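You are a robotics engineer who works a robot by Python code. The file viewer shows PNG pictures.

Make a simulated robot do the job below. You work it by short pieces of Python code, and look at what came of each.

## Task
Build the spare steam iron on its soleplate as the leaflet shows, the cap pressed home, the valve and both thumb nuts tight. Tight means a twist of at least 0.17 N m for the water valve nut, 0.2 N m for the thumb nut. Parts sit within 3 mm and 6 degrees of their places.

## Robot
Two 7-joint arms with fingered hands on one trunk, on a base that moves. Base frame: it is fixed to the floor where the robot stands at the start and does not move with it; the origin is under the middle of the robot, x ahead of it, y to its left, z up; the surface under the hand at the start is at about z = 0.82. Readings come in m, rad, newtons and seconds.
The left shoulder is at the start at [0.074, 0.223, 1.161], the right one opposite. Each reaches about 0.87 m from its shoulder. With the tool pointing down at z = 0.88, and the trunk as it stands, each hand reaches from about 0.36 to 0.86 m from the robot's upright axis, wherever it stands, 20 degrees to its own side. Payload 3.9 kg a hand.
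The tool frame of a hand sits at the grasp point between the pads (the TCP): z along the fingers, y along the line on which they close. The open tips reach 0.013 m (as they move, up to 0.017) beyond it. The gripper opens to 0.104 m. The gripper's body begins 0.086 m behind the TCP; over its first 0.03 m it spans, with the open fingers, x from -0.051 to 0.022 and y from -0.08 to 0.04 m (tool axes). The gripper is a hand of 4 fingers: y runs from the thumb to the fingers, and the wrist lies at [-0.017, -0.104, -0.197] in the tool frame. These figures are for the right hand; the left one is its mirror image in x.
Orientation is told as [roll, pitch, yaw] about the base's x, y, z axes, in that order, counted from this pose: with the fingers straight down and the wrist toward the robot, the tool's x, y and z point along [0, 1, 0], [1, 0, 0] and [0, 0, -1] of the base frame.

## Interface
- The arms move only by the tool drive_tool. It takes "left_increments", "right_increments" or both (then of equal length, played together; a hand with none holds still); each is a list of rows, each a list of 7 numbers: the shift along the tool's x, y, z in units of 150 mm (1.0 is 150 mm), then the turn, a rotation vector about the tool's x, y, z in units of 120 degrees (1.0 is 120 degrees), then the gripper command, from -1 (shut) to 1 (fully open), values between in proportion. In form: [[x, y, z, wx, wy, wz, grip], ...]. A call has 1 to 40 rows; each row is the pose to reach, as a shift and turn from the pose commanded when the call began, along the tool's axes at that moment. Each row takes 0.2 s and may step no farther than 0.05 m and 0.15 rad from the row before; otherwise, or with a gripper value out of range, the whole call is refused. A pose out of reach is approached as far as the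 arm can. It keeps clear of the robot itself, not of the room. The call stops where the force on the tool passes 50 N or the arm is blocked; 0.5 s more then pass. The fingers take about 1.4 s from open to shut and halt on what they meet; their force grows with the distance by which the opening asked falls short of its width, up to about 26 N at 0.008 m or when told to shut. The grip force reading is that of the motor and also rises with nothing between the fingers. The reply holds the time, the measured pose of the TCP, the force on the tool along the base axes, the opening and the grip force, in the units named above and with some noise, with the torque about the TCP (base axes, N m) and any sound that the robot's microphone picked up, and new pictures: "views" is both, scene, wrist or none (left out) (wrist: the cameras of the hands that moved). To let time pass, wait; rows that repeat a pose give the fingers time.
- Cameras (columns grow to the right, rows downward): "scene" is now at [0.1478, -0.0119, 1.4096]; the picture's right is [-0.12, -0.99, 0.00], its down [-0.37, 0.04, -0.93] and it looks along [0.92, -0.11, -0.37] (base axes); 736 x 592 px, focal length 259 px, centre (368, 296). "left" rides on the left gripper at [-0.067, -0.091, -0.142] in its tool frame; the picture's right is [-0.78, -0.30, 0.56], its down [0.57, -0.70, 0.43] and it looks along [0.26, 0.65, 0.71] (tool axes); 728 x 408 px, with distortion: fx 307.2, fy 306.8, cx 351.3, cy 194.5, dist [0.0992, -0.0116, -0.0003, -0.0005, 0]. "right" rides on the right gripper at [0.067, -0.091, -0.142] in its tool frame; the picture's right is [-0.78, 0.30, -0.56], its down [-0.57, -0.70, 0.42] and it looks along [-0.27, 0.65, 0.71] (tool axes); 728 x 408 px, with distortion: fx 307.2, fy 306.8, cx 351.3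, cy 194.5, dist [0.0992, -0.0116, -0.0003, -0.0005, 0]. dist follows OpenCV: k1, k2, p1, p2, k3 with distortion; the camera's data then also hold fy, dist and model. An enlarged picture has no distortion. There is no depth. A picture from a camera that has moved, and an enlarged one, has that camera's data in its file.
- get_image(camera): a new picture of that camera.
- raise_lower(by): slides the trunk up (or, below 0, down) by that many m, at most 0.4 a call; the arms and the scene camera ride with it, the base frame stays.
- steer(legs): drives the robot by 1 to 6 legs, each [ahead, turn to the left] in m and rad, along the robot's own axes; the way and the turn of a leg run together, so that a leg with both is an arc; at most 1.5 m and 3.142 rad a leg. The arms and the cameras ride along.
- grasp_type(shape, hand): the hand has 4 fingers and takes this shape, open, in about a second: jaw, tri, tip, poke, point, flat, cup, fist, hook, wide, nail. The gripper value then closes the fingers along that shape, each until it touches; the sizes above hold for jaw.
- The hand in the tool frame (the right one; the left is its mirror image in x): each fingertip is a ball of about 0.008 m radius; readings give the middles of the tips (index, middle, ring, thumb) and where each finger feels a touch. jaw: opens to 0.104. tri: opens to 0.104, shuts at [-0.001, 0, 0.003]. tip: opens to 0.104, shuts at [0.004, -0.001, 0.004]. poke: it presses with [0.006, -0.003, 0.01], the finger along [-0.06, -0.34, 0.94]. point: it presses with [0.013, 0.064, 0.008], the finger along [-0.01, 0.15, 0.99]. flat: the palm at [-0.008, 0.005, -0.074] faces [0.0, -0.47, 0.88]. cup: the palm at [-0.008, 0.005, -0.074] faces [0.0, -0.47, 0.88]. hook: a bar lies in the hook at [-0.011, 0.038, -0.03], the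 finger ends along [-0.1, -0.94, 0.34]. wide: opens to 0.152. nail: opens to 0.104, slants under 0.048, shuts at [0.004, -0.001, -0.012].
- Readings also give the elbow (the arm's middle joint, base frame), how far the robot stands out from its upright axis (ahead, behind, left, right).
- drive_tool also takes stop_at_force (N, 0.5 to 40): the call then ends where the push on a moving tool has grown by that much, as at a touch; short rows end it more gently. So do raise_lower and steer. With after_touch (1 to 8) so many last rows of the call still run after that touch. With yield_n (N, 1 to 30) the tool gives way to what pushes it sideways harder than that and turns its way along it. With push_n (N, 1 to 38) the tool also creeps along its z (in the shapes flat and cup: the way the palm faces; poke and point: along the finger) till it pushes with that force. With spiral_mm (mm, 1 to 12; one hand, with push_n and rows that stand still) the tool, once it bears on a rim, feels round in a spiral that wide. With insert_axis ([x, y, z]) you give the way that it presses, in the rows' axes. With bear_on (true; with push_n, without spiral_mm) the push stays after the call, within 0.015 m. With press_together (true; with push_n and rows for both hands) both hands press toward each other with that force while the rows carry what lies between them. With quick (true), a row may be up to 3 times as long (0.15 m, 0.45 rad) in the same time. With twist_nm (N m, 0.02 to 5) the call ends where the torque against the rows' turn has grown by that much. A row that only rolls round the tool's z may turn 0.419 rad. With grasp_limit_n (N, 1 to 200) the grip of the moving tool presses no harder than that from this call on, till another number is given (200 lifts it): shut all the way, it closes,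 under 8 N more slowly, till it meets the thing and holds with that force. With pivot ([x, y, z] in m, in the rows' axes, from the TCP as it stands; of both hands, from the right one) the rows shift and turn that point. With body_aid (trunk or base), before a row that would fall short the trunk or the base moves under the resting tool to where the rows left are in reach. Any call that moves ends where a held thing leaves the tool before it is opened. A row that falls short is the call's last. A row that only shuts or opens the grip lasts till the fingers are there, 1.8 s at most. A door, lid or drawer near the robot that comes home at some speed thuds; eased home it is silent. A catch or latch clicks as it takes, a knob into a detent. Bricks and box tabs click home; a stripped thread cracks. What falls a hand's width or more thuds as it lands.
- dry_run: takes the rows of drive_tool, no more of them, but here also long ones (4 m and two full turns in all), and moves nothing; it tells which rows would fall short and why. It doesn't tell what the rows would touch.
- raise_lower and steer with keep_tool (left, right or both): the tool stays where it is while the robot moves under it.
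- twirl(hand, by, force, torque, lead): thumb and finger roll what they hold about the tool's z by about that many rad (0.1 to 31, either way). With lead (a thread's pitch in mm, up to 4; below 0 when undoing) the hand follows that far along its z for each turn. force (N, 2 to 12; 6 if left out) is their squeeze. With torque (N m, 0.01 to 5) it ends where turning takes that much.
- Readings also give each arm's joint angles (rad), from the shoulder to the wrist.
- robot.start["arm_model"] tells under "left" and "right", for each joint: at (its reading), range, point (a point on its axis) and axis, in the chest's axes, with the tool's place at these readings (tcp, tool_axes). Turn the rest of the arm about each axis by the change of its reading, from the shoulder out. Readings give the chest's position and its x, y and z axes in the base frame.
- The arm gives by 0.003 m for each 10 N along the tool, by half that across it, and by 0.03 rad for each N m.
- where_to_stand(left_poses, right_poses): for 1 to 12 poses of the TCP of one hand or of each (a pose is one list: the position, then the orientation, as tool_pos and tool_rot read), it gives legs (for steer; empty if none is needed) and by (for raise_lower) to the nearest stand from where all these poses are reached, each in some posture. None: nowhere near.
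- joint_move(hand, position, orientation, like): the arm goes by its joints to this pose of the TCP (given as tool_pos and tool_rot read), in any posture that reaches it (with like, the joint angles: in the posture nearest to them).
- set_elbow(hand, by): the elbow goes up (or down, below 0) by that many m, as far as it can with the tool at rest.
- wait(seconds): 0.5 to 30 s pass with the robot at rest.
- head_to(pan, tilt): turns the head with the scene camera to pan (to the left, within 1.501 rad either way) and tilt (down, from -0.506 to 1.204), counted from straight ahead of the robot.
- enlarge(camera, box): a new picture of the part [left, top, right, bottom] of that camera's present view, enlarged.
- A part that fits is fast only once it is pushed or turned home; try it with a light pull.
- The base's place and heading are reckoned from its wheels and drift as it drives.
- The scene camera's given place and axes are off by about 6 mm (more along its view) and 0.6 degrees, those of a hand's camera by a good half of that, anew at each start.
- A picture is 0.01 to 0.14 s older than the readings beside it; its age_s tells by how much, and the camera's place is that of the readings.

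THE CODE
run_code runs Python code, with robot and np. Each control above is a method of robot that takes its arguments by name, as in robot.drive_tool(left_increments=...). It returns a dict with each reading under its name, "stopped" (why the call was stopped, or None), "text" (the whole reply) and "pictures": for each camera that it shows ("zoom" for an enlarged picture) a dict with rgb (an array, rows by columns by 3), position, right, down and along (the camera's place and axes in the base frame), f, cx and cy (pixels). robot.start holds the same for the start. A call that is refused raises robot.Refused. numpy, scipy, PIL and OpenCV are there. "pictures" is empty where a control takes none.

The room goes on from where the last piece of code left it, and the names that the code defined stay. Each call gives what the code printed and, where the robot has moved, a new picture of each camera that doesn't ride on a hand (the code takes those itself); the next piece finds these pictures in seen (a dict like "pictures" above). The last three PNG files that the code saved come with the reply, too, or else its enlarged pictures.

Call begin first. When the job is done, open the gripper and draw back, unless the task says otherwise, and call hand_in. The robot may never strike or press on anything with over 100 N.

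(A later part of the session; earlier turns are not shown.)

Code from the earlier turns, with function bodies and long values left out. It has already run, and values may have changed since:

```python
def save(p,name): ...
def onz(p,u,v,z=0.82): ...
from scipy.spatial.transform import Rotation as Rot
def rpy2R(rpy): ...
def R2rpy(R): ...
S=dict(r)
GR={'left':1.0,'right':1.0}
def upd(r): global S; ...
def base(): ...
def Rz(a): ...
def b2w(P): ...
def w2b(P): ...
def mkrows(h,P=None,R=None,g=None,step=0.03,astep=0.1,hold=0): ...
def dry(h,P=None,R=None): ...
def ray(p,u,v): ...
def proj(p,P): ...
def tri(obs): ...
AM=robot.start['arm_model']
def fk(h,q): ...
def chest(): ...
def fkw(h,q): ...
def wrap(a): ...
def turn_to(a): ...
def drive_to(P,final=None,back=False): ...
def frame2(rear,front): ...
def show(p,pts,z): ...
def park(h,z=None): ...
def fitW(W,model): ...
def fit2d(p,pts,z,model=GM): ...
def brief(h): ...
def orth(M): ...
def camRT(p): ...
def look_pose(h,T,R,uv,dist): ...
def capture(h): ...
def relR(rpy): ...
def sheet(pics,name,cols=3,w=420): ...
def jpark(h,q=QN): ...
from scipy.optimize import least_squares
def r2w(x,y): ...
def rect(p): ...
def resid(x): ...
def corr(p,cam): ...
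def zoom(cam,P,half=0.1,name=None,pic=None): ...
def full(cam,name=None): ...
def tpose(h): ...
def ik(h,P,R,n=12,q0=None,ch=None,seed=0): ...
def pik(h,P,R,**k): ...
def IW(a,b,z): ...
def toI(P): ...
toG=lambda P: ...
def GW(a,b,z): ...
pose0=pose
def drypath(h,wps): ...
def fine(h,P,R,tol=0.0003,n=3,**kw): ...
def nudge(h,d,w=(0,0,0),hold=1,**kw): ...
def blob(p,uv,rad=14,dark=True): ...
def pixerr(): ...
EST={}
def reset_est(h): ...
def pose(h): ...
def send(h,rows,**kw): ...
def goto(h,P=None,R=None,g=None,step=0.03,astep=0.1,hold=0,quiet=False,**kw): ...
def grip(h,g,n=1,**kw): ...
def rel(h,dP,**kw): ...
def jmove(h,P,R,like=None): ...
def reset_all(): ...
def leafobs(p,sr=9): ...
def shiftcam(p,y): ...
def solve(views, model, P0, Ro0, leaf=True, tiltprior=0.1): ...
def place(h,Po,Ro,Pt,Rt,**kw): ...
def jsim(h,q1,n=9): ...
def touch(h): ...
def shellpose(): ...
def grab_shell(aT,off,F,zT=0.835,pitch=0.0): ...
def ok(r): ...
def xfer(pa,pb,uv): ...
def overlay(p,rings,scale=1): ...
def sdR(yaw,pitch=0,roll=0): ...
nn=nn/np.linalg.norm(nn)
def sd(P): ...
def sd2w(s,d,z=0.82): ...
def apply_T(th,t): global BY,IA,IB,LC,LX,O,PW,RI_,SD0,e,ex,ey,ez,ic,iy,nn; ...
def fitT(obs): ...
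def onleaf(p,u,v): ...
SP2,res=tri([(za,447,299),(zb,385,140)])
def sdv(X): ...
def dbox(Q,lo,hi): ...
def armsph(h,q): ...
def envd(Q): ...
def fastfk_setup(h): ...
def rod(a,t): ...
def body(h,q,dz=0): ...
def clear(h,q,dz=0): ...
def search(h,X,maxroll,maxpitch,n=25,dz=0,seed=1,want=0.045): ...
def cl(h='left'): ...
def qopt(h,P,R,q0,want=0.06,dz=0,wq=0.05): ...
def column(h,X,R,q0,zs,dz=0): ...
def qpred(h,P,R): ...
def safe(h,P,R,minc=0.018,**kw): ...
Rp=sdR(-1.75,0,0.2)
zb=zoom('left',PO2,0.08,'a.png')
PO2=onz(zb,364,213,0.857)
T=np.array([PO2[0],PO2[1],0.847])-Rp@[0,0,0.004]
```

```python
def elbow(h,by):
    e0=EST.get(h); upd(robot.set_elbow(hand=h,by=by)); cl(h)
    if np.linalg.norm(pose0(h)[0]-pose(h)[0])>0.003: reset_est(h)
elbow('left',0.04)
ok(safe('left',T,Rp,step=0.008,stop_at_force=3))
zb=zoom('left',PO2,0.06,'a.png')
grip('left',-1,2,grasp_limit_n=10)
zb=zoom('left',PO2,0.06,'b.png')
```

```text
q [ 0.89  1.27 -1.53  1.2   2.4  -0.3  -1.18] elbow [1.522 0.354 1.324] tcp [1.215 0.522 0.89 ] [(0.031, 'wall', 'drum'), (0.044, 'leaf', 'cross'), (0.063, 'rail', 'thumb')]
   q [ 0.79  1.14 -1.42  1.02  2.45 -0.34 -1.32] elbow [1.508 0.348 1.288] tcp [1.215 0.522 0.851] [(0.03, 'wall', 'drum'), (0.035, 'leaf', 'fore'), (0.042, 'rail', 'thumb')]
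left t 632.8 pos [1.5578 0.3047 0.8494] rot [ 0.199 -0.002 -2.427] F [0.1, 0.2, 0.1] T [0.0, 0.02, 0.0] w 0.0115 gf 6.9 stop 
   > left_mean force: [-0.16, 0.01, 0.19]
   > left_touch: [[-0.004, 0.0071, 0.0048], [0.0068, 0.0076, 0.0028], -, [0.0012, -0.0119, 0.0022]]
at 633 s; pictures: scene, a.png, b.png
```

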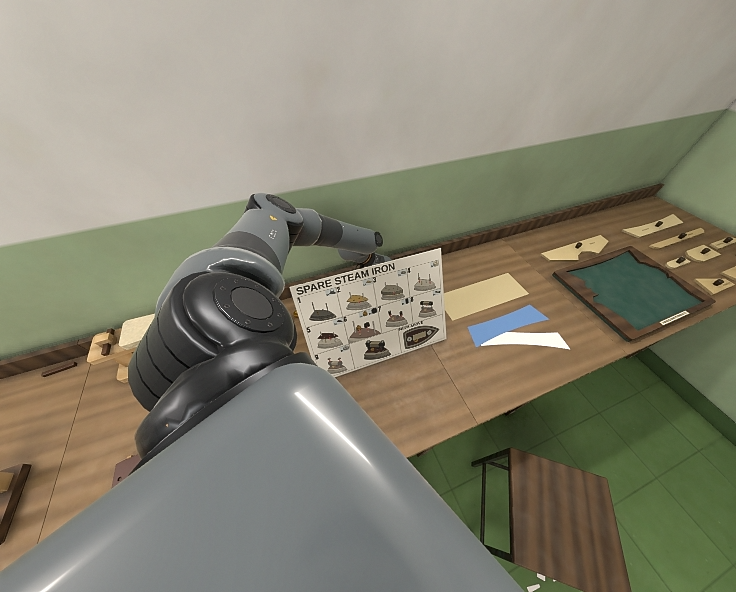

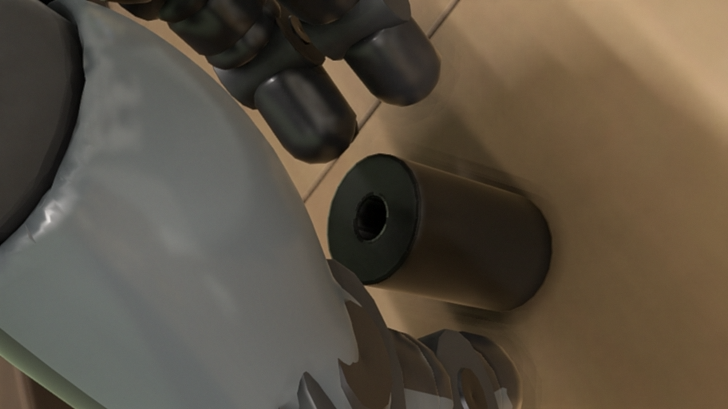

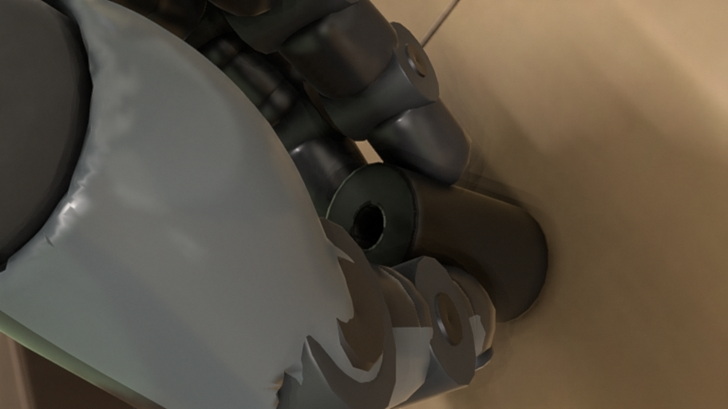

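```python
for z in (0.89,0.95,1.02,1.09,1.16):
    ok(safe('left',[T[0],T[1],z],Rp))
print(touch('left'))
zb=zoom('left',pose('left')[0],0.06,'a.png')
ok(safe('left',sd2w(1.19,0.30,1.16),Rp,step=0.02))
ok(safe('left',sd2w(1.17,0.12,1.05),Rp,step=0.02))
ok(safe('left',sd2w(1.17,0.12,0.88),Rp,step=0.02))
zs=zoom('scene',sd2w(1.17,0.12,0.85),0.06,'b.png')
```

```text
q [ 0.89  1.27 -1.53  1.2   2.4  -0.3  -1.19] elbow [1.524 0.357 1.325] tcp [1.215 0.522 0.89 ] [(0.031, 'wall', 'drum'), (0.044, 'leaf', 'cross'), (0.062, 'rail', 'thumb')]
   q [ 1.11  1.42 -1.74  1.4   2.37 -0.29 -1.05] elbow [1.535 0.363 1.375] tcp [1.215 0.522 0.95 ] [(0.03, 'leaf', 'cam'), (0.031, 'wall', 'drum'), (0.086, 'gus2', 'palm')]
   q [ 1.3   1.57 -1.83  1.56  2.22 -0.34 -0.86] elbow [1.561 0.358 1.418] tcp [1.215 0.522 1.02 ] [(0.031, 'wall', 'drum'), (0.06, 'leaf', 'cam'), (0.095, 'gus2', 'palm')]
   q [ 1.49  1.68 -1.89  1.65  2.13 -0.46 -0.74] elbow [1.587 0.351 1.444] tcp [1.215 0.522 1.09 ] [(0.032, 'wall', 'drum'), (0.093, 'leaf', 'index'), (0.107, 'gus2', 'index')]
   q [ 1.58  1.78 -1.81  1.7   2.06 -0.63 -0.65] elbow [1.612 0.345 1.456] tcp [1.215 0.522 1.16 ] [(0.032, 'wall', 'drum'), (0.126, 'leaf', 'index'), (0.146, 'gus2', 'index')]
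['left_touch: [[-0.0038, 0.007, 0.0053], [0.0067, 0.0081, 0.0031], -, [0.0009, -0.0116, 0.003]]']
   q [ 1.63  1.85 -1.89  2.4   1.1  -0.61  0.46] elbow [1.631 0.338 1.46 ] tcp [1.19 0.3  1.16] [(0.12, 'leaf', 'thumb'), (0.143, 'gus2', 'thumb'), (0.203, 'wall', 'upper')]
   q [ 1.32  1.28 -1.88  2.41  0.3  -0.91  1.29] elbow [1.484 0.355 1.394] tcp [1.169 0.12  1.05 ] [(0.186, 'wall', 'upper'), (0.2, 'leaf', 'fore0'), (0.218, 'gus1', 'fore0')]
   q [ 0.98  0.99 -1.92  1.95 -0.1  -0.78  1.5 ] elbow [1.459 0.331 1.281] tcp [1.17  0.121 0.88 ] [(0.092, 'leaf', 'fore0'), (0.109, 'gus1', 'fore0'), (0.198, 'iron', 'cross')]
at 648 s; pictures: scene, a.png, b.png
```

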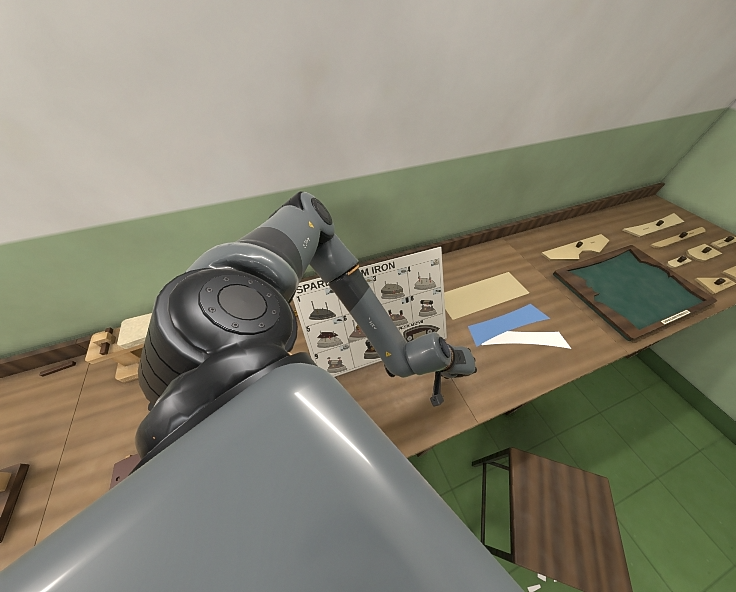

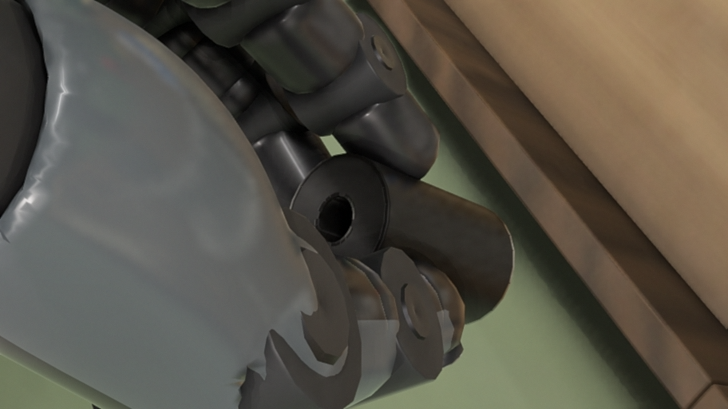

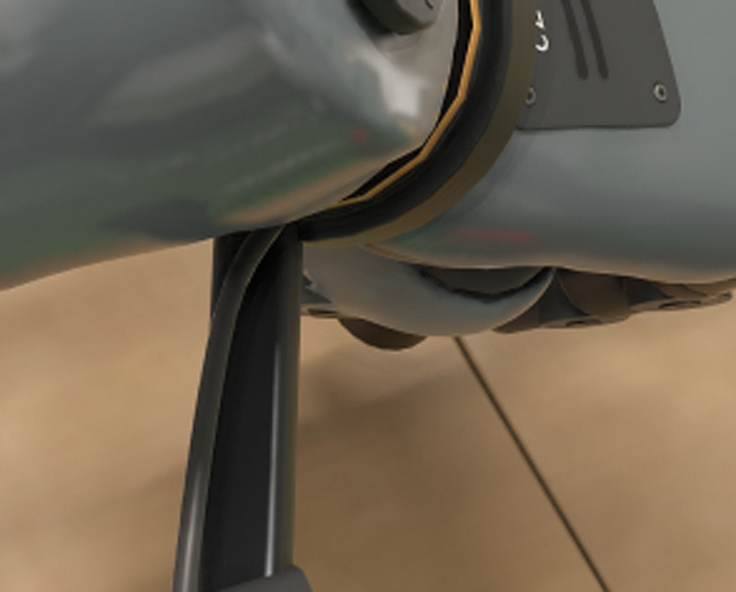

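```python
ok(safe('left',sd2w(1.205,0.12,0.865),Rp))
safe('left',sd2w(1.205,0.12,0.845),Rp,step=0.003,stop_at_force=2.5); brief('left')
zb=zoom('left',pose('left')[0],0.06,'a.png')
grip('left',-0.2,1)
ok(safe('left',sd2w(1.205,0.12,0.95),Rp))
zb=zoom('left',sd2w(1.205,0.12,0.85),0.08,'b.png')
```

```text
q [ 0.92  1.02 -1.95  1.98 -0.22 -0.81  1.56] elbow [1.474 0.337 1.274] tcp [1.205 0.12  0.865] [(0.082, 'leaf', 'fore0'), (0.095, 'gus1', 'fore0'), (0.162, 'iron', 'cross')]
left t 650.4 pos [1.2363 0.5493 0.8516] rot [ 0.201  0.    -2.426] F [0.0, 0.2, 1.3] T [0.01, 0.03, 0.02] w 0.01 gf 8.5 stop stopped in row 7 (left hand): the force on the tool changed by as much as was asked; the c
   > left_touch: [[-0.004, 0.0067, 0.0052], [0.0073, 0.0081, 0.0039], -, [0.0008, -0.011, 0.0034]]
   q [ 0.89  1.   -1.94  1.93 -0.25 -0.79  1.57] elbow [1.476 0.332 1.262] tcp [1.205 0.119 0.852] [(0.075, 'leaf', 'fore0'), (0.087, 'gus1', 'fore0'), (0.151, 'iron', 'cross')]
left t 650.4 pos [1.2363 0.5493 0.8516] rot [ 0.201  0.    -2.426] F [0.0, 0.2, 1.3] T [0.01, 0.03, 0.02] w 0.01 gf 8.5 stop stopped in row 7 (left hand): the force on the tool changed by as much as was asked; the c
   > left_touch: [[-0.004, 0.0067, 0.0052], [0.0073, 0.0081, 0.0039], -, [0.0008, -0.011, 0.0034]]
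left t 652.6 pos [1.2373 0.5494 0.8506] rot [ 0.201  0.    -2.426] F [0.8, -0.1, 0.2] T [0.02, 0.0, -0.01] w 0.041 gf 0.0 stop 
   > left_mean force: [-0.03, -0.28, 0.27]
   q [ 1.06  1.2  -1.94  2.26 -0.06 -0.88  1.43] elbow [1.494 0.352 1.327] tcp [1.207 0.121 0.95 ] [(0.125, 'leaf', 'fore0'), (0.141, 'gus1', 'fore0'), (0.188, 'wall', 'upper')]
at 654 s; pictures: scene, a.png, b.png
```

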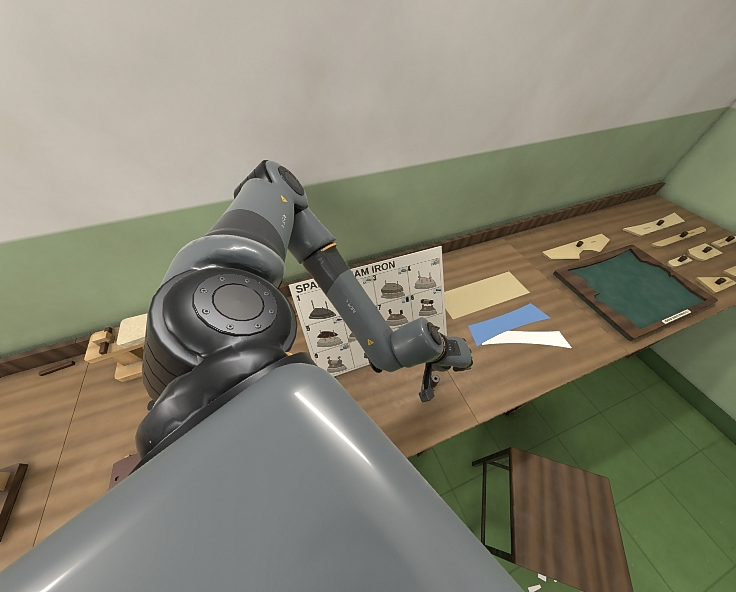

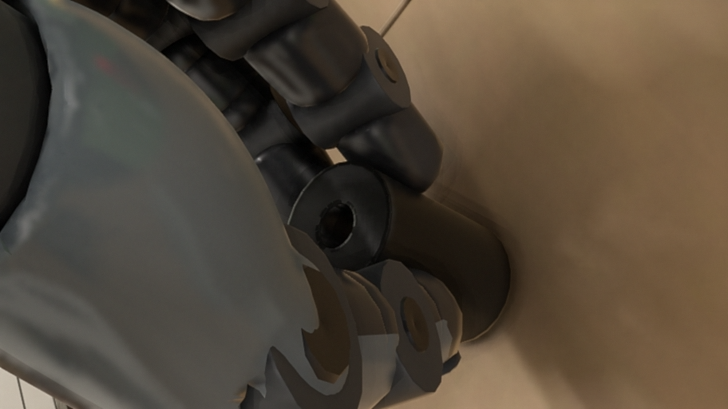

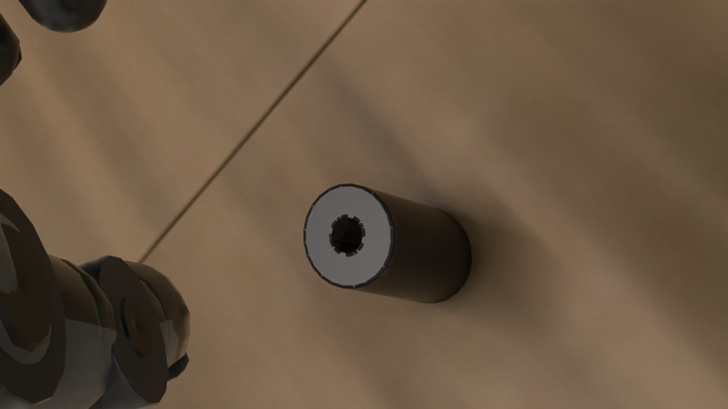

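```python
for yw,dd in [(-1.8,0.0),(-1.75,0.015),(-1.65,0.022)]:
    print(yw,dd); column('left',SP2+nn*dd,sdR(yw),[0.26,1.43,-1.03,1.31,2.63,-0.53,-1.61],[0.826,0.87,0.91,0.945,1.0,1.08,1.15])
```

```text
-1.8 0.0
  z 0.826 [ 0.31  1.44 -1.1   1.28  2.75 -0.54 -1.69] err 0.12 elbow [1.628 0.347 1.303] [(0.037, 'wall', 'drum'), (0.04, 'leaf', 'fore')]
  z 0.87 [ 0.14  1.55 -0.89  1.46  2.61 -0.53 -1.53] err 0.08 elbow [1.654 0.344 1.332] [(0.037, 'wall', 'drum'), (0.04, 'leaf', 'cam')]
  z 0.91 [-0.17  1.59 -0.48  1.59  2.41 -0.56 -1.33] err 0.08 elbow [1.683 0.334 1.347] [(0.02, 'leaf', 'cam'), (0.037, 'wall', 'drum')]
  z 0.945 [-0.42  1.6  -0.16  1.67  2.3  -0.61 -1.21] err 0.05 elbow [1.703 0.325 1.358] [(0.011, 'leaf', 'cam'), (0.037, 'wall', 'drum')]
  z 1.0 [-0.7   1.49  0.29  1.78  2.07 -0.76 -1.01] err 0.12 elbow [1.738 0.305 1.352] [(0.037, 'wall', 'drum'), (0.046, 'leaf', 'cam')]
  z 1.08 [-0.8   1.38  0.63  1.88  1.95 -0.98 -0.85] err 0.16 elbow [1.762 0.287 1.344] [(0.038, 'wall', 'drum'), (0.045, 'leaf', 'index')]
  z 1.15 [-0.8   1.35  0.83  1.92  1.95 -1.16 -0.75] err 0.18 elbow [1.767 0.283 1.343] [(0.038, 'wall', 'drum'), (0.089, 'leaf', 'index')]
-1.75 0.015
  z 0.826 [ 0.23  1.41 -0.99  1.26  2.66 -0.54 -1.6 ] err 0.38 elbow [1.635 0.344 1.295] [(0.029, 'wall', 'drum'), (0.041, 'leaf', 'fore')]
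  z 0.87 [ 0.04  1.51 -0.73  1.43  2.49 -0.53 -1.42] err 0.33 elbow [1.663 0.34  1.32 ] [(0.029, 'wall', 'drum'), (0.048, 'leaf', 'cam')]
  z 0.91 [-0.3   1.47 -0.26  1.57  2.18 -0.62 -1.17] err 0.26 elbow [1.701 0.323 1.319] [(0.028, 'leaf', 'cam'), (0.029, 'wall', 'drum')]
  z 0.945 [-0.47  1.33  0.08  1.66  1.91 -0.77 -1.  ] err 0.22 elbow [1.73  0.302 1.296] [(0.02, 'leaf', 'cam'), (0.029, 'wall', 'drum')]
  z 1.0 [-0.48  1.08  0.39  1.78  1.62 -1.09 -0.85] err 0.31 elbow [1.745 0.27  1.243] [(0.029, 'wall', 'drum'), (0.051, 'leaf', 'cam')]
  z 1.08 [-0.45  1.04  0.59  1.88  1.59 -1.31 -0.74] err 0.31 elbow [1.744 0.267 1.236] [(0.029, 'wall', 'drum'), (0.061, 'leaf', 'index')]
  z 1.15 [-0.36  1.03  0.73  1.91  1.6  -1.51 -0.65] err 0.31 elbow [1.729 0.276 1.232] [(0.029, 'wall', 'drum'), (0.099, 'leaf', 'index')]
-1.65 0.022
  z 0.826 [ 0.23  1.42 -1.    1.27  2.68 -0.47 -1.54] err 0.35 elbow [1.636 0.344 1.297] [(0.034, 'wall', 'drum'), (0.041, 'leaf', 'fore')]
  z 0.87 [ 0.07  1.53 -0.79  1.44  2.53 -0.46 -1.36] err 0.30 elbow [1.661 0.341 1.327] [(0.034, 'wall', 'drum'), (0.045, 'leaf', 'cam')]
  z 0.91 [-0.26  1.53 -0.35  1.58  2.25 -0.51 -1.11] err 0.23 elbow [1.695 0.328 1.333] [(0.025, 'leaf', 'cam'), (0.034, 'wall', 'drum')]
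  z 0.945 [-0.48  1.5  -0.05  1.66  2.08 -0.59 -0.97] err 0.19 elbow [1.717 0.316 1.336] [(0.017, 'leaf', 'cam'), (0.033, 'wall', 'drum')]
  z 1.0 [-0.56  1.21  0.35  1.79  1.69 -0.92 -0.76] err 0.29 elbow [1.752 0.28  1.278] [(0.034, 'wall', 'drum'), (0.049, 'leaf', 'cam')]
  z 1.08 [-0.55  1.13  0.59  1.89  1.63 -1.17 -0.65] err 0.29 elbow [1.756 0.271 1.264] [(0.034, 'wall', 'drum'), (0.072, 'leaf', 'index')]
  z 1.15 [-0.48  1.11  0.74  1.92  1.63 -1.37 -0.57] err 0.29 elbow [1.747 0.277 1.259] [(0.034, 'wall', 'drum'), (0.107, 'leaf', 'index')]
at 654 s; pictures: none, as the robot has not moved
```

```python
Rn=sdR(-1.72)
ok(safe('left',sd2w(1.20,0.2,1.15),Rp,step=0.025))
upd(robot.grasp_type(shape='nail',hand='left')); GR['left']=-0.4
ok(safe('left',sd2w(1.3,0.44,1.16),Rn,step=0.02))
X=SP2+nn*0.02
ok(safe('left',[X[0],X[1],1.12],Rn))
```

```text
q [ 0.13  0.56 -0.22  2.5   0.52 -1.7   0.04] elbow [1.569 0.228 1.114] tcp [1.2   0.2   1.149] [(0.095, 'leaf', 'upper'), (0.13, 'iron', 'upper'), (0.146, 'gus1', 'fore0')]
   q [ 0.04  0.78  0.52  2.01  1.23 -1.71 -0.44] elbow [1.624 0.278 1.163] tcp [1.3  0.44 1.16] [(0.077, 'wall', 'drum'), (0.085, 'leaf', 'index'), (0.128, 'gus2', 'index')]
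   q [-0.13  0.75  0.74  1.9   1.31 -1.74 -0.71] elbow [1.673 0.256 1.162] tcp [1.4   0.489 1.12 ] [(0.026, 'wall', 'drum'), (0.083, 'leaf', 'index'), (0.122, 'gus1', 'thumb')]
at 666 s; pictures: scene
```

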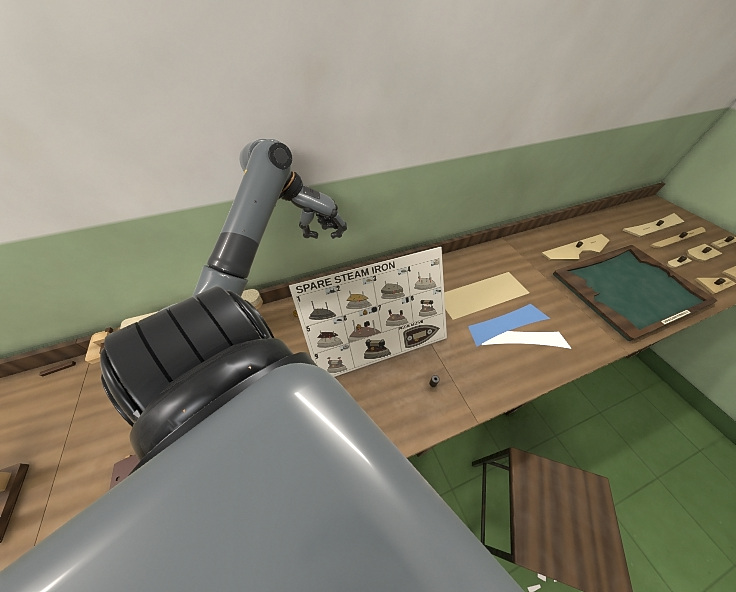

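```python
def safe(h,P,R,minc=0.018,minm=0.12,**kw):
    P=np.array(P,float); q,c=qpred(h,P,R); lim=np.array(AM[h]['range']); mg=np.minimum(q-lim[:,0],lim[:,1]-q).min()
    if c[0]<minc or mg<minm: print('NOT MOVED, predicted',c,q.round(2),mg); raise RuntimeError('clearance')
    kw.setdefault('step',0.015); kw.setdefault('astep',0.07)
    r=goto(h,P,R,quiet=True,**kw); cl(h)
    if 'out of reach' in r['text']: reset_est(h); raise RuntimeError('reach')
    return r
elbow('left',0.12); elbow('left',0.1)
for z in (1.05,0.99,0.95,0.91):
    ok(safe('left',[X[0],X[1],z],Rn,stop_at_force=5))
zb=zoom('left',SP2,0.06,'a.png')
```

```text
q [-0.56  1.18  0.67  1.88  1.72 -1.25 -0.69] elbow [1.755 0.279 1.284] tcp [1.4   0.489 1.12 ] [(0.026, 'wall', 'drum'), (0.083, 'leaf', 'index'), (0.123, 'gus1', 'thumb')]
   q [-1.    1.49  0.82  1.84  2.07 -0.95 -0.8 ] elbow [1.757 0.289 1.388] tcp [1.4   0.489 1.12 ] [(0.027, 'wall', 'drum'), (0.084, 'leaf', 'index'), (0.124, 'gus1', 'thumb')]
   q [-0.76  1.45  0.48  1.79  1.99 -0.86 -0.86] elbow [1.75  0.298 1.352] tcp [1.399 0.491 1.05 ] [(0.025, 'wall', 'drum'), (0.069, 'leaf', 'index'), (0.095, 'gus1', 'thumb')]
   q [-0.62  1.44  0.24  1.73  1.98 -0.77 -0.92] elbow [1.738 0.306 1.33 ] tcp [1.399 0.49  0.99 ] [(0.026, 'wall', 'drum'), (0.045, 'leaf', 'cam'), (0.084, 'gus1', 'palm')]
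   q [-0.48  1.36  0.09  1.66  1.94 -0.75 -0.97] elbow [1.729 0.304 1.301] tcp [1.399 0.49  0.95 ] [(0.023, 'leaf', 'cam'), (0.026, 'wall', 'drum'), (0.068, 'gus1', 'cam')]
   q [-0.38  1.3  -0.03  1.58  1.91 -0.74 -1.03] elbow [1.717 0.306 1.274] tcp [1.399 0.49  0.91 ] [(0.025, 'wall', 'drum'), (0.031, 'leaf', 'cam'), (0.064, 'gus1', 'cam')]
at 679 s; pictures: scene, a.png
```

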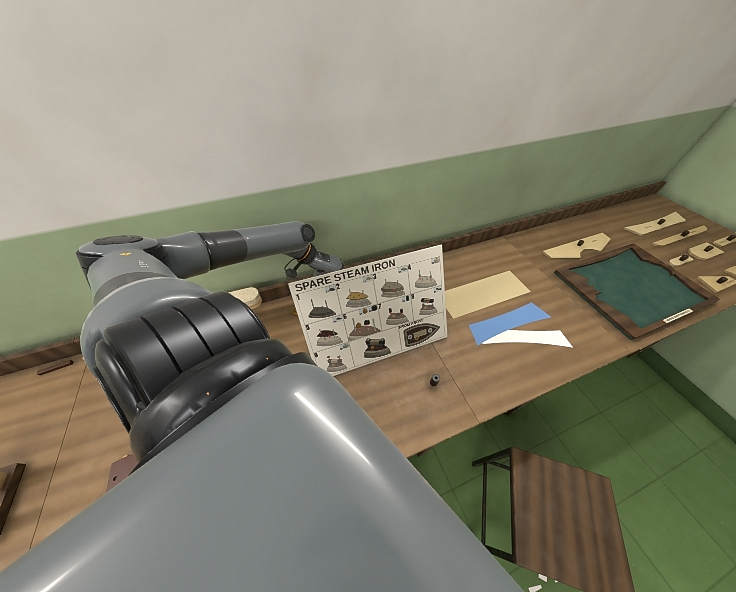

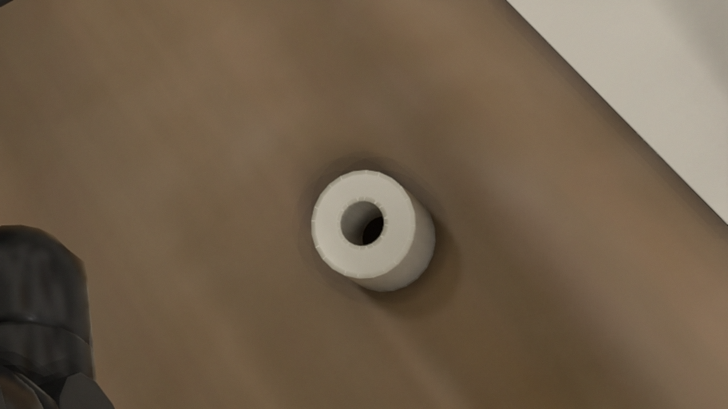

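```python
SP2=onz(zb,363,223,0.8305); print(sd(SP2),'dia',np.linalg.norm(onz(zb,311,223,0.8305)-onz(zb,415,223,0.8305)),'bore',np.linalg.norm(onz(zb,341,223,0.8305)-onz(zb,385,223,0.8305)))
for z in (0.818,0.82,0.822): print(z,onz(zb,384,239,z)-SP2)
elbow('left',0.085)
ok(safe('left',[X[0],X[1],0.88],Rn,stop_at_force=5))
print(S['left_fingertips'],S['left_grip_width'])
ft=np.array(S['left_fingertips']); mid=(ft[0]+ft[3])/2; print(mid)
T=SP2-Rn@[mid[0],mid[1],0]
ok(safe('left',[T[0],T[1],0.855],Rn,stop_at_force=4))
zb=zoom('left',SP2,0.06,'a.png')
```

```text
[1.399 0.471 0.83 ] dia 0.018024839418892907 bore 0.007623057918097329
0.818 [-0.00017535 -0.00112847 -0.0125    ]
0.82 [ 0.00012985 -0.00027997 -0.0105    ]
0.822 [ 0.00043506  0.00056853 -0.0085    ]
   q [ 0.02  1.65 -0.71  1.52  2.58 -0.52 -1.39] elbow [1.671 0.338 1.356] tcp [1.399 0.49  0.91 ] [(0.026, 'wall', 'drum'), (0.031, 'leaf', 'cam'), (0.064, 'gus1', 'cam')]
   q [ 0.04  1.55 -0.73  1.46  2.52 -0.53 -1.39] elbow [1.663 0.341 1.327] tcp [1.399 0.49  0.88 ] [(0.026, 'wall', 'drum'), (0.045, 'leaf', 'cam'), (0.061, 'gus1', 'cam')]
[[-0.009, 0.0217, -0.0119], [0.0111, -0.0027, -0.046], [0.0297, -0.0069, -0.054], [-0.0012, -0.0237, -0.0136]] 0.0314
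[-0.0051  -0.001   -0.01275]
   q [ 0.04  1.49 -0.75  1.45  2.48 -0.48 -1.39] elbow [1.662 0.341 1.313] tcp [1.397 0.476 0.855] [(0.039, 'leaf', 'fore'), (0.04, 'wall', 'drum'), (0.049, 'gus1', 'cam')]
at 684 s; pictures: scene, a.png
```

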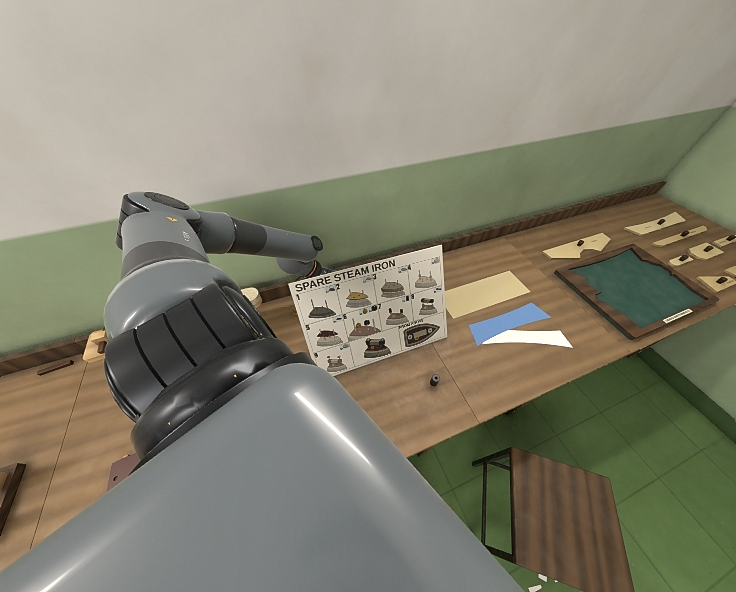

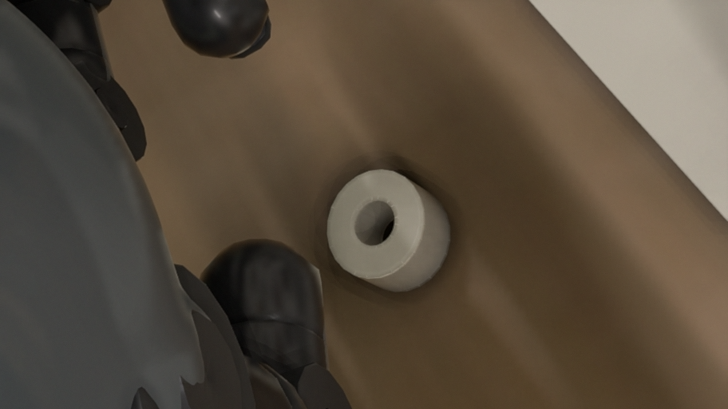

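```python
SP2=onz(zb,375,223,0.8305); T=SP2-Rn@[mid[0]+0.0007,mid[1],0]
elbow('left',0.015)
ok(safe('left',[T[0],T[1],0.835],Rn,step=0.006,stop_at_force=3))
safe('left',[T[0],T[1],0.812],Rn,step=0.003,stop_at_force=2.5); brief('left')
zb=zoom('left',SP2,0.05,'a.png')
grip('left',-1,10,grasp_limit_n=5,push_n=3); print(S['left_fingertips'])
zb=zoom('left',SP2,0.05,'b.png')
```

```text
q [ 0.18  1.54 -0.93  1.44  2.64 -0.47 -1.49] elbow [1.649 0.348 1.321] tcp [1.397 0.476 0.855] [(0.039, 'wall', 'drum'), (0.046, 'leaf', 'cam'), (0.051, 'gus1', 'cam')]
   q [ 0.11  1.45 -0.84  1.38  2.54 -0.48 -1.47] elbow [1.651 0.341 1.295] tcp [1.398 0.475 0.835] [(0.034, 'leaf', 'fore'), (0.039, 'wall', 'drum'), (0.051, 'gus1', 'palm')]
left t 688.3 pos [1.636  0.4772 0.8163] rot [ 0.001 -0.004 -2.394] F [-0.2, -0.1, 0.1] T [0.01, 0.03, 0.0] w 0.0311 gf 0.1 stop stopped in row 8 (left hand): the force on the tool changed by as much as was asked; the c
   > left_touch: [[-0.0138, 0.0175, -0.0033], -, -, -]
   q [ 0.06  1.37 -0.76  1.33  2.44 -0.51 -1.44] elbow [1.653 0.334 1.274] tcp [1.399 0.476 0.816] [(0.021, 'leaf', 'fore'), (0.04, 'wall', 'drum'), (0.048, 'gus1', 'palm')]
left t 688.3 pos [1.636  0.4772 0.8163] rot [ 0.001 -0.004 -2.394] F [-0.2, -0.1, 0.1] T [0.01, 0.03, 0.0] w 0.0311 gf 0.1 stop stopped in row 8 (left hand): the force on the tool changed by as much as was asked; the c
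   > left_touch: [[-0.0138, 0.0175, -0.0033], -, -, -]
left t 691.0 pos [1.6358 0.477  0.8153] rot [ 0.001 -0.004 -2.394] F [0.1, 0.4, 3.4] T [0.01, -0.03, 0.03] w 0.0132 gf 5.1 stop 
   > left_mean force: [0.24, 0.28, 2.79]
   > left_touch: [[-0.0062, 0.0071, -0.0091], -, -, [-0.004, -0.0111, -0.0102]]
[[-0.0075, 0.0115, -0.0121], [0.0118, -0.0031, -0.0558], [0.0295, -0.0051, -0.0616], [0.0005, -0.0171, -0.0131]]
at 691 s; pictures: scene, a.png, b.png
```

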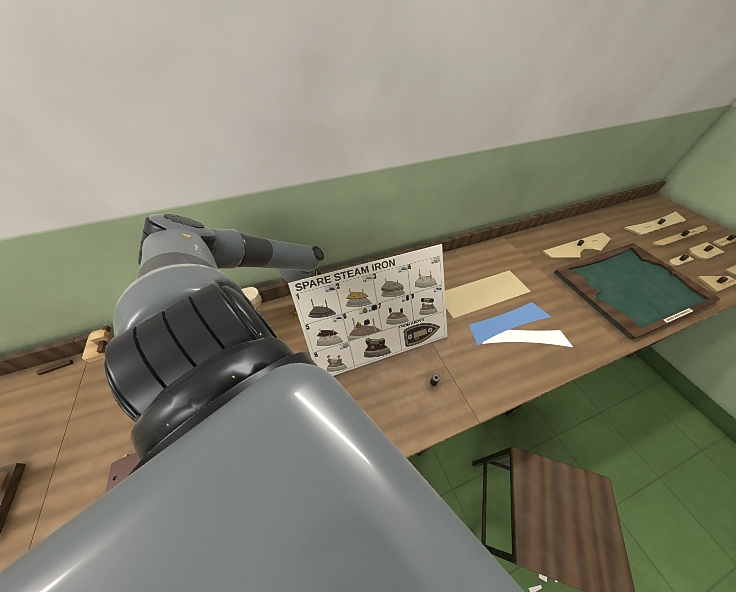

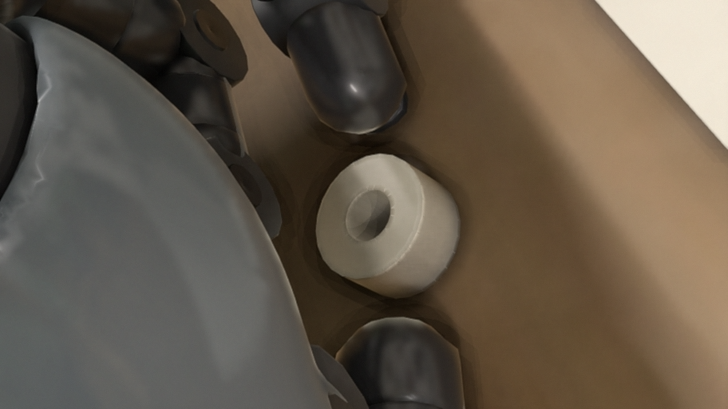

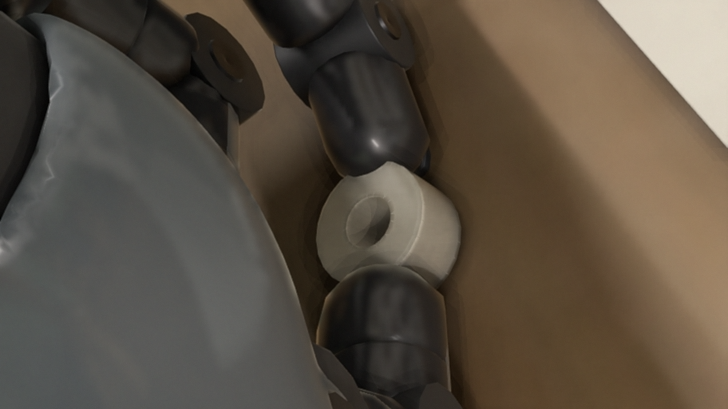

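```python
p,_=pose('left')
ok(safe('left',[p[0],p[1],0.85],Rn,step=0.006,minc=0.012)); print(touch('left'))
zb=zoom('left',pose('left')[0]+[0,0,0.01],0.05,'a.png')
```

```text
q [ 0.04  1.48 -0.75  1.45  2.45 -0.48 -1.37] elbow [1.664 0.337 1.306] tcp [1.398 0.476 0.848] [(0.034, 'leaf', 'fore'), (0.041, 'wall', 'drum'), (0.05, 'gus1', 'palm')]
['left_touch: [[-0.0047, 0.0067, -0.0095], -, -, [-0.0035, -0.0109, -0.0129]]']
at 693 s; pictures: scene, a.png
```

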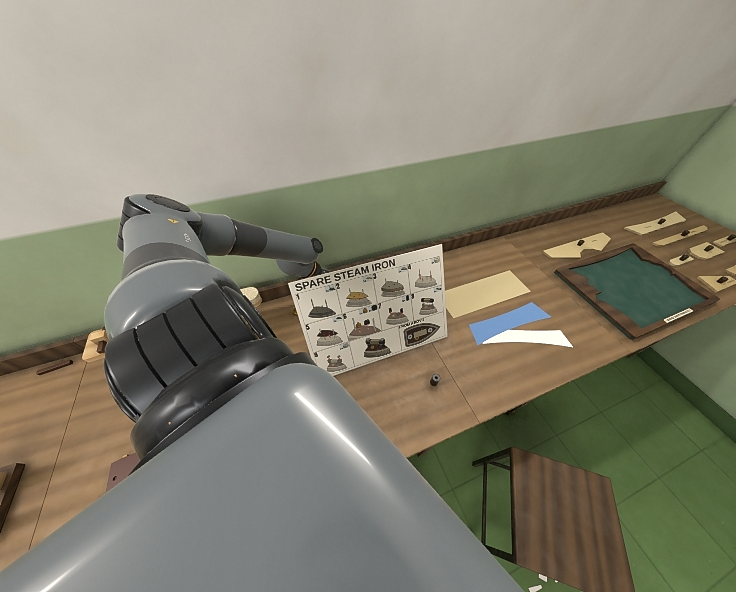

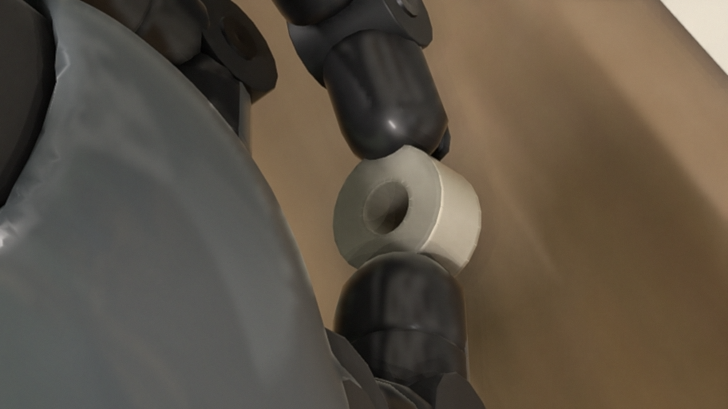

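```python
for z in (0.88,0.94,1.0,1.07,1.13):
    ok(safe('left',[X[0],X[1],z],Rn))
ok(safe('left',sd2w(1.2,0.45,1.13),Rn,step=0.02))
ok(safe('left',sd2w(1.16,0.28,1.11),Rn,step=0.02,minm=0.1))
ok(safe('left',sd2w(1.18,0.16,0.98),Rn,step=0.02,minm=0.1))
ok(safe('left',sd2w(1.30,0.12,0.89),Rn,step=0.02,minm=0.1))
print(touch('left'))
zb=zoom('left',pose('left')[0]+[0,0,0.01],0.05,'a.png')
```

```text
q [ 0.02  1.55 -0.7   1.48  2.48 -0.52 -1.36] elbow [1.665 0.344 1.325] tcp [1.399 0.49  0.88 ] [(0.028, 'wall', 'drum'), (0.044, 'leaf', 'cam'), (0.06, 'gus1', 'cam')]
   q [-0.06  1.74 -0.61  1.59  2.61 -0.55 -1.35] elbow [1.67  0.337 1.376] tcp [1.399 0.49  0.94 ] [(0.023, 'leaf', 'cam'), (0.025, 'wall', 'drum'), (0.068, 'gus1', 'cam')]
NOT MOVED, predicted (0.025, 'wall', 'drum') [-0.09  1.94 -0.59  1.66  2.83 -0.58 -1.42] 0.02907062284229056
Traceback (most recent call last):
  File "code135", line 3, in <module>
    ok(safe('left',[X[0],X[1],z],Rn))
       ~~~~^^^^^^^^^^^^^^^^^^^^^^^^^
  File "code131", line 4, in safe
    if c[0]<minc or mg<minm: print('NOT MOVED, predicted',c,q.round(2),mg); raise RuntimeError('clearance')
                                                                            ^^^^^^^^^^^^^^^^^^^^^^^^^^^^^^^
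RuntimeError: clearance
at 695 s; pictures: scene
```

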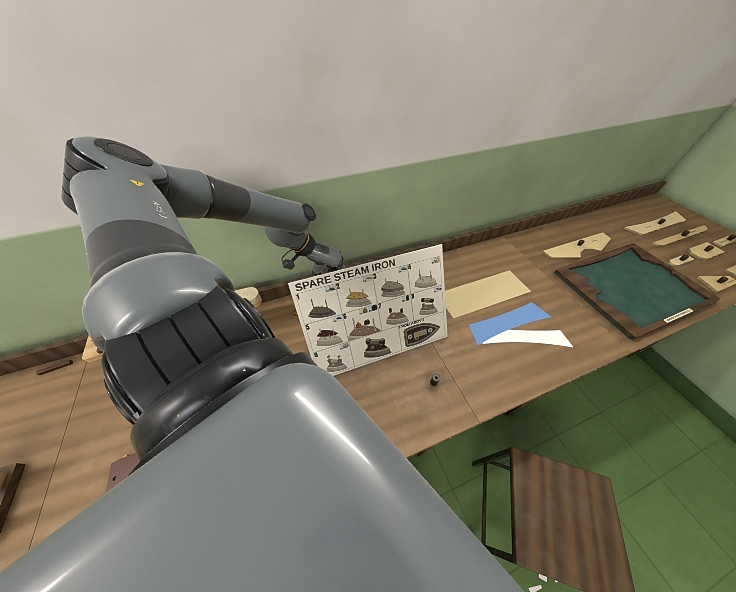

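```python
elbow('left',-0.06)
for z in (1.0,1.07,1.13):
    ok(safe('left',[X[0],X[1],z],Rn))
ok(safe('left',sd2w(1.2,0.45,1.13),Rn,step=0.02))
ok(safe('left',sd2w(1.16,0.28,1.11),Rn,step=0.02,minm=0.1))
ok(safe('left',sd2w(1.18,0.16,0.98),Rn,step=0.02,minm=0.1))
ok(safe('left',sd2w(1.30,0.12,0.89),Rn,step=0.02,minm=0.1))
print(touch('left'))
zb=zoom('left',pose('left')[0]+[0,0,0.01],0.05,'a.png')
```

```text
q [-0.44  1.47 -0.04  1.64  2.09 -0.68 -1.05] elbow [1.715 0.317 1.32 ] tcp [1.399 0.49  0.94 ] [(0.022, 'leaf', 'cam'), (0.026, 'wall', 'drum'), (0.066, 'gus1', 'cam')]
   q [-0.69  1.57  0.26  1.72  2.16 -0.71 -1.  ] elbow [1.729 0.311 1.365] tcp [1.399 0.49  1.   ] [(0.025, 'wall', 'drum'), (0.054, 'leaf', 'cam'), (0.086, 'gus1', 'palm')]
   q [-0.84  1.47  0.6   1.81  2.02 -0.89 -0.83] elbow [1.756 0.295 1.36 ] tcp [1.399 0.49  1.07 ] [(0.026, 'wall', 'drum'), (0.066, 'leaf', 'index'), (0.098, 'gus1', 'thumb')]
   q [-0.83  1.4   0.79  1.85  1.97 -1.08 -0.74] elbow [1.759 0.288 1.349] tcp [1.399 0.49  1.13 ] [(0.025, 'wall', 'drum'), (0.091, 'leaf', 'index'), (0.131, 'gus1', 'thumb')]
   q [-0.96  2.31  0.59  1.57  2.66 -0.57 -0.8 ] elbow [1.563 0.316 1.493] tcp [1.2   0.451 1.131] [(0.063, 'leaf', 'index'), (0.066, 'wall', 'drum'), (0.087, 'gus2', 'index')]
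NOT MOVED, predicted (0.044, 'leaf', 'index') [-0.7   2.57  0.32  2.13  1.81 -0.06  0.35] 6.131783081286812e-09
Traceback (most recent call last):
  File "code136", line 6, in <module>
    ok(safe('left',sd2w(1.16,0.28,1.11),Rn,step=0.02,minm=0.1))
       ~~~~^^^^^^^^^^^^^^^^^^^^^^^^^^^^^^^^^^^^^^^^^^^^^^^^^^^
  File "code131", line 4, in safe
    if c[0]<minc or mg<minm: print('NOT MOVED, predicted',c,q.round(2),mg); raise RuntimeError('clearance')
                                                                            ^^^^^^^^^^^^^^^^^^^^^^^^^^^^^^^
RuntimeError: clearance
at 703 s; pictures: scene
```

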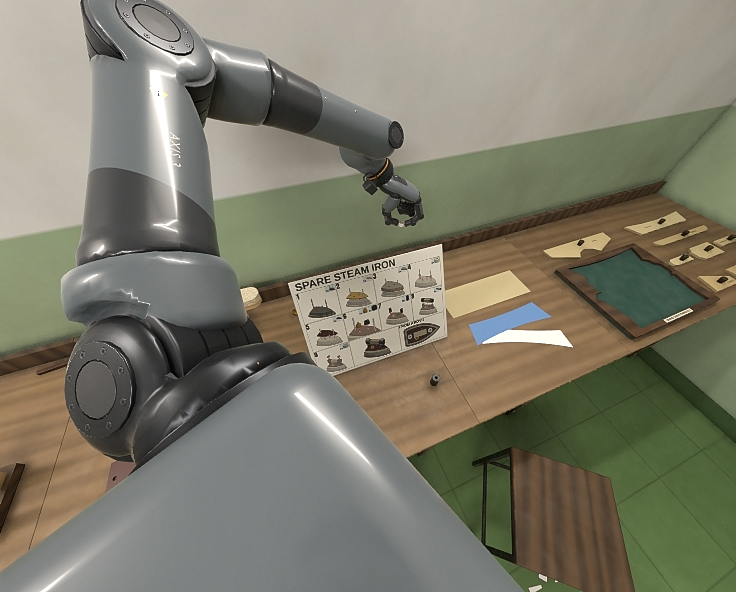

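```python
elbow('left',-0.13)
ok(safe('left',sd2w(1.16,0.28,1.11),Rn,step=0.02,minm=0.1))
ok(safe('left',sd2w(1.18,0.16,0.98),Rn,step=0.02,minm=0.1))
ok(safe('left',sd2w(1.30,0.12,0.89),Rn,step=0.02,minm=0.1))
print(touch('left'))
zb=zoom('left',pose('left')[0]+[0,0,0.01],0.05,'a.png')
```

```text
q [-1.08  2.23  0.76  1.59  2.49 -0.6  -0.7 ] elbow [1.576 0.323 1.476] tcp [1.2   0.451 1.131] [(0.064, 'leaf', 'index'), (0.065, 'wall', 'drum'), (0.087, 'gus2', 'index')]
NOT MOVED, predicted (0.044, 'leaf', 'index') [-0.69  2.57  0.32  2.13  1.83 -0.07  0.33] 4.440892098500626e-16
Traceback (most recent call last):
  File "code137", line 3, in <module>
    ok(safe('left',sd2w(1.16,0.28,1.11),Rn,step=0.02,minm=0.1))
       ~~~~^^^^^^^^^^^^^^^^^^^^^^^^^^^^^^^^^^^^^^^^^^^^^^^^^^^
  File "code131", line 4, in safe
    if c[0]<minc or mg<minm: print('NOT MOVED, predicted',c,q.round(2),mg); raise RuntimeError('clearance')
                                                                            ^^^^^^^^^^^^^^^^^^^^^^^^^^^^^^^
RuntimeError: clearance
at 704 s; pictures: scene
```

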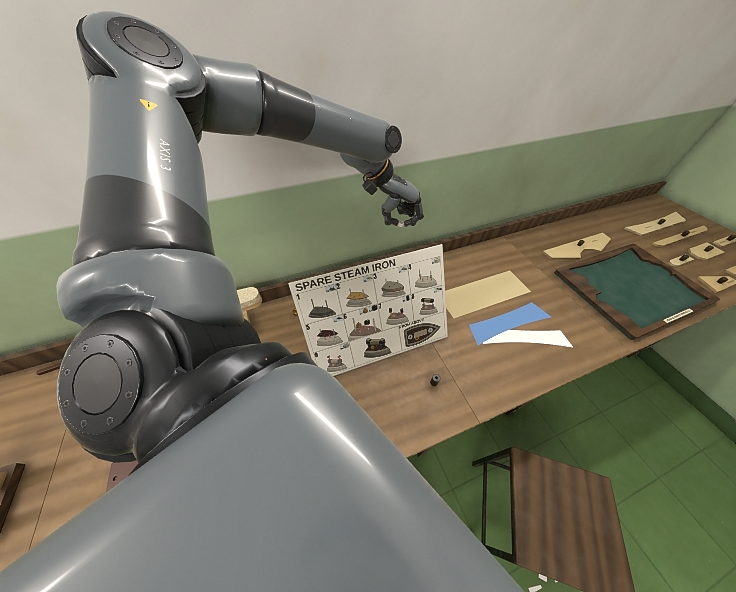

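```python
ok(safe('left',sd2w(1.39,0.475,1.14),Rn,step=0.02,minm=-0.01))
elbow('left',1.27-S['left_elbow'][2])
ok(safe('left',sd2w(1.2,0.45,1.14),Rn,step=0.02,minm=0.05))
```

```text
q [-0.85  1.39  0.83  1.92  1.94 -1.07 -0.67] elbow [1.767 0.285 1.346] tcp [1.389 0.475 1.139] [(0.042, 'wall', 'drum'), (0.084, 'leaf', 'index'), (0.124, 'gus1', 'thumb')]
   q [-0.53  1.16  0.72  1.96  1.7  -1.32 -0.6 ] elbow [1.753 0.277 1.264] tcp [1.389 0.475 1.139] [(0.043, 'wall', 'drum'), (0.084, 'leaf', 'index'), (0.125, 'gus1', 'thumb')]
   q [ 0.23  1.36 -0.09  1.78  1.58 -1.13 -0.3 ] elbow [1.627 0.35  1.293] tcp [1.2   0.449 1.14 ] [(0.068, 'wall', 'drum'), (0.071, 'leaf', 'index'), (0.095, 'gus2', 'index')]
at 710 s; pictures: scene
```

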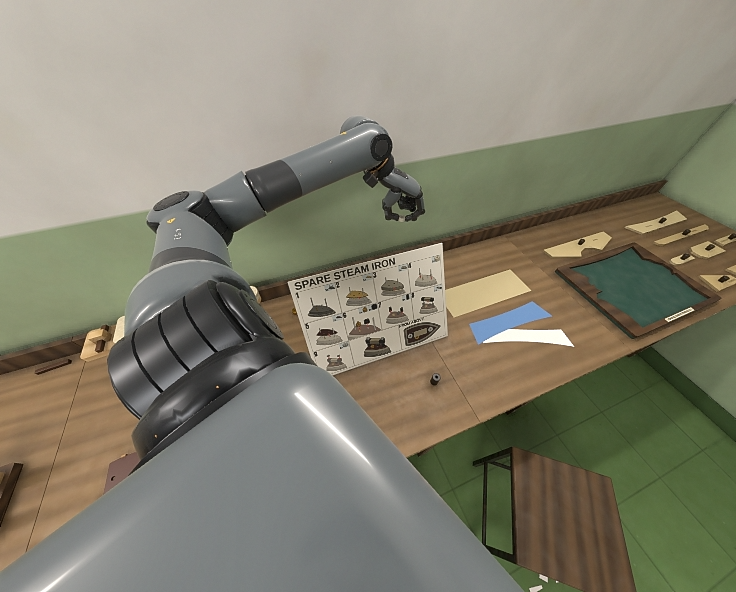

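```python
ok(safe('left',sd2w(1.15,0.28,1.12),Rn,step=0.02,minm=0.1))
ok(safe('left',sd2w(1.17,0.16,0.98),Rn,step=0.02,minm=0.1))
ok(safe('left',sd2w(1.30,0.12,0.89),Rn,step=0.02,minm=0.1))
print(touch('left'))
zb=zoom('left',pose('left')[0]+[0,0,0.01],0.05,'a.png')
```

```text
q [ 0.33  1.25 -0.34  2.18  1.18 -1.1   0.24] elbow [1.6   0.346 1.265] tcp [1.151 0.28  1.12 ] [(0.104, 'leaf', 'thumb'), (0.115, 'gus2', 'thumb'), (0.159, 'gus1', 'fore0')]
   q [ 0.17  0.97 -0.71  2.24  0.53 -1.01  0.48] elbow [1.606 0.301 1.173] tcp [1.17  0.16  0.981] [(0.079, 'leaf', 'fore0'), (0.108, 'gus1', 'fore0'), (0.17, 'gus2', 'palm')]
   q [-0.33  0.99 -0.76  2.3   0.08 -0.74  0.52] elbow [1.721 0.252 1.178] tcp [1.3   0.119 0.889] [(0.098, 'iron', 'fore'), (0.122, 'leaf', 'palm'), (0.184, 'gus1', 'drum')]
['left_touch: [[-0.0063, 0.0066, -0.0114], -, -, [-0.0016, -0.0114, -0.0131]]']
at 717 s; pictures: scene, a.png
```

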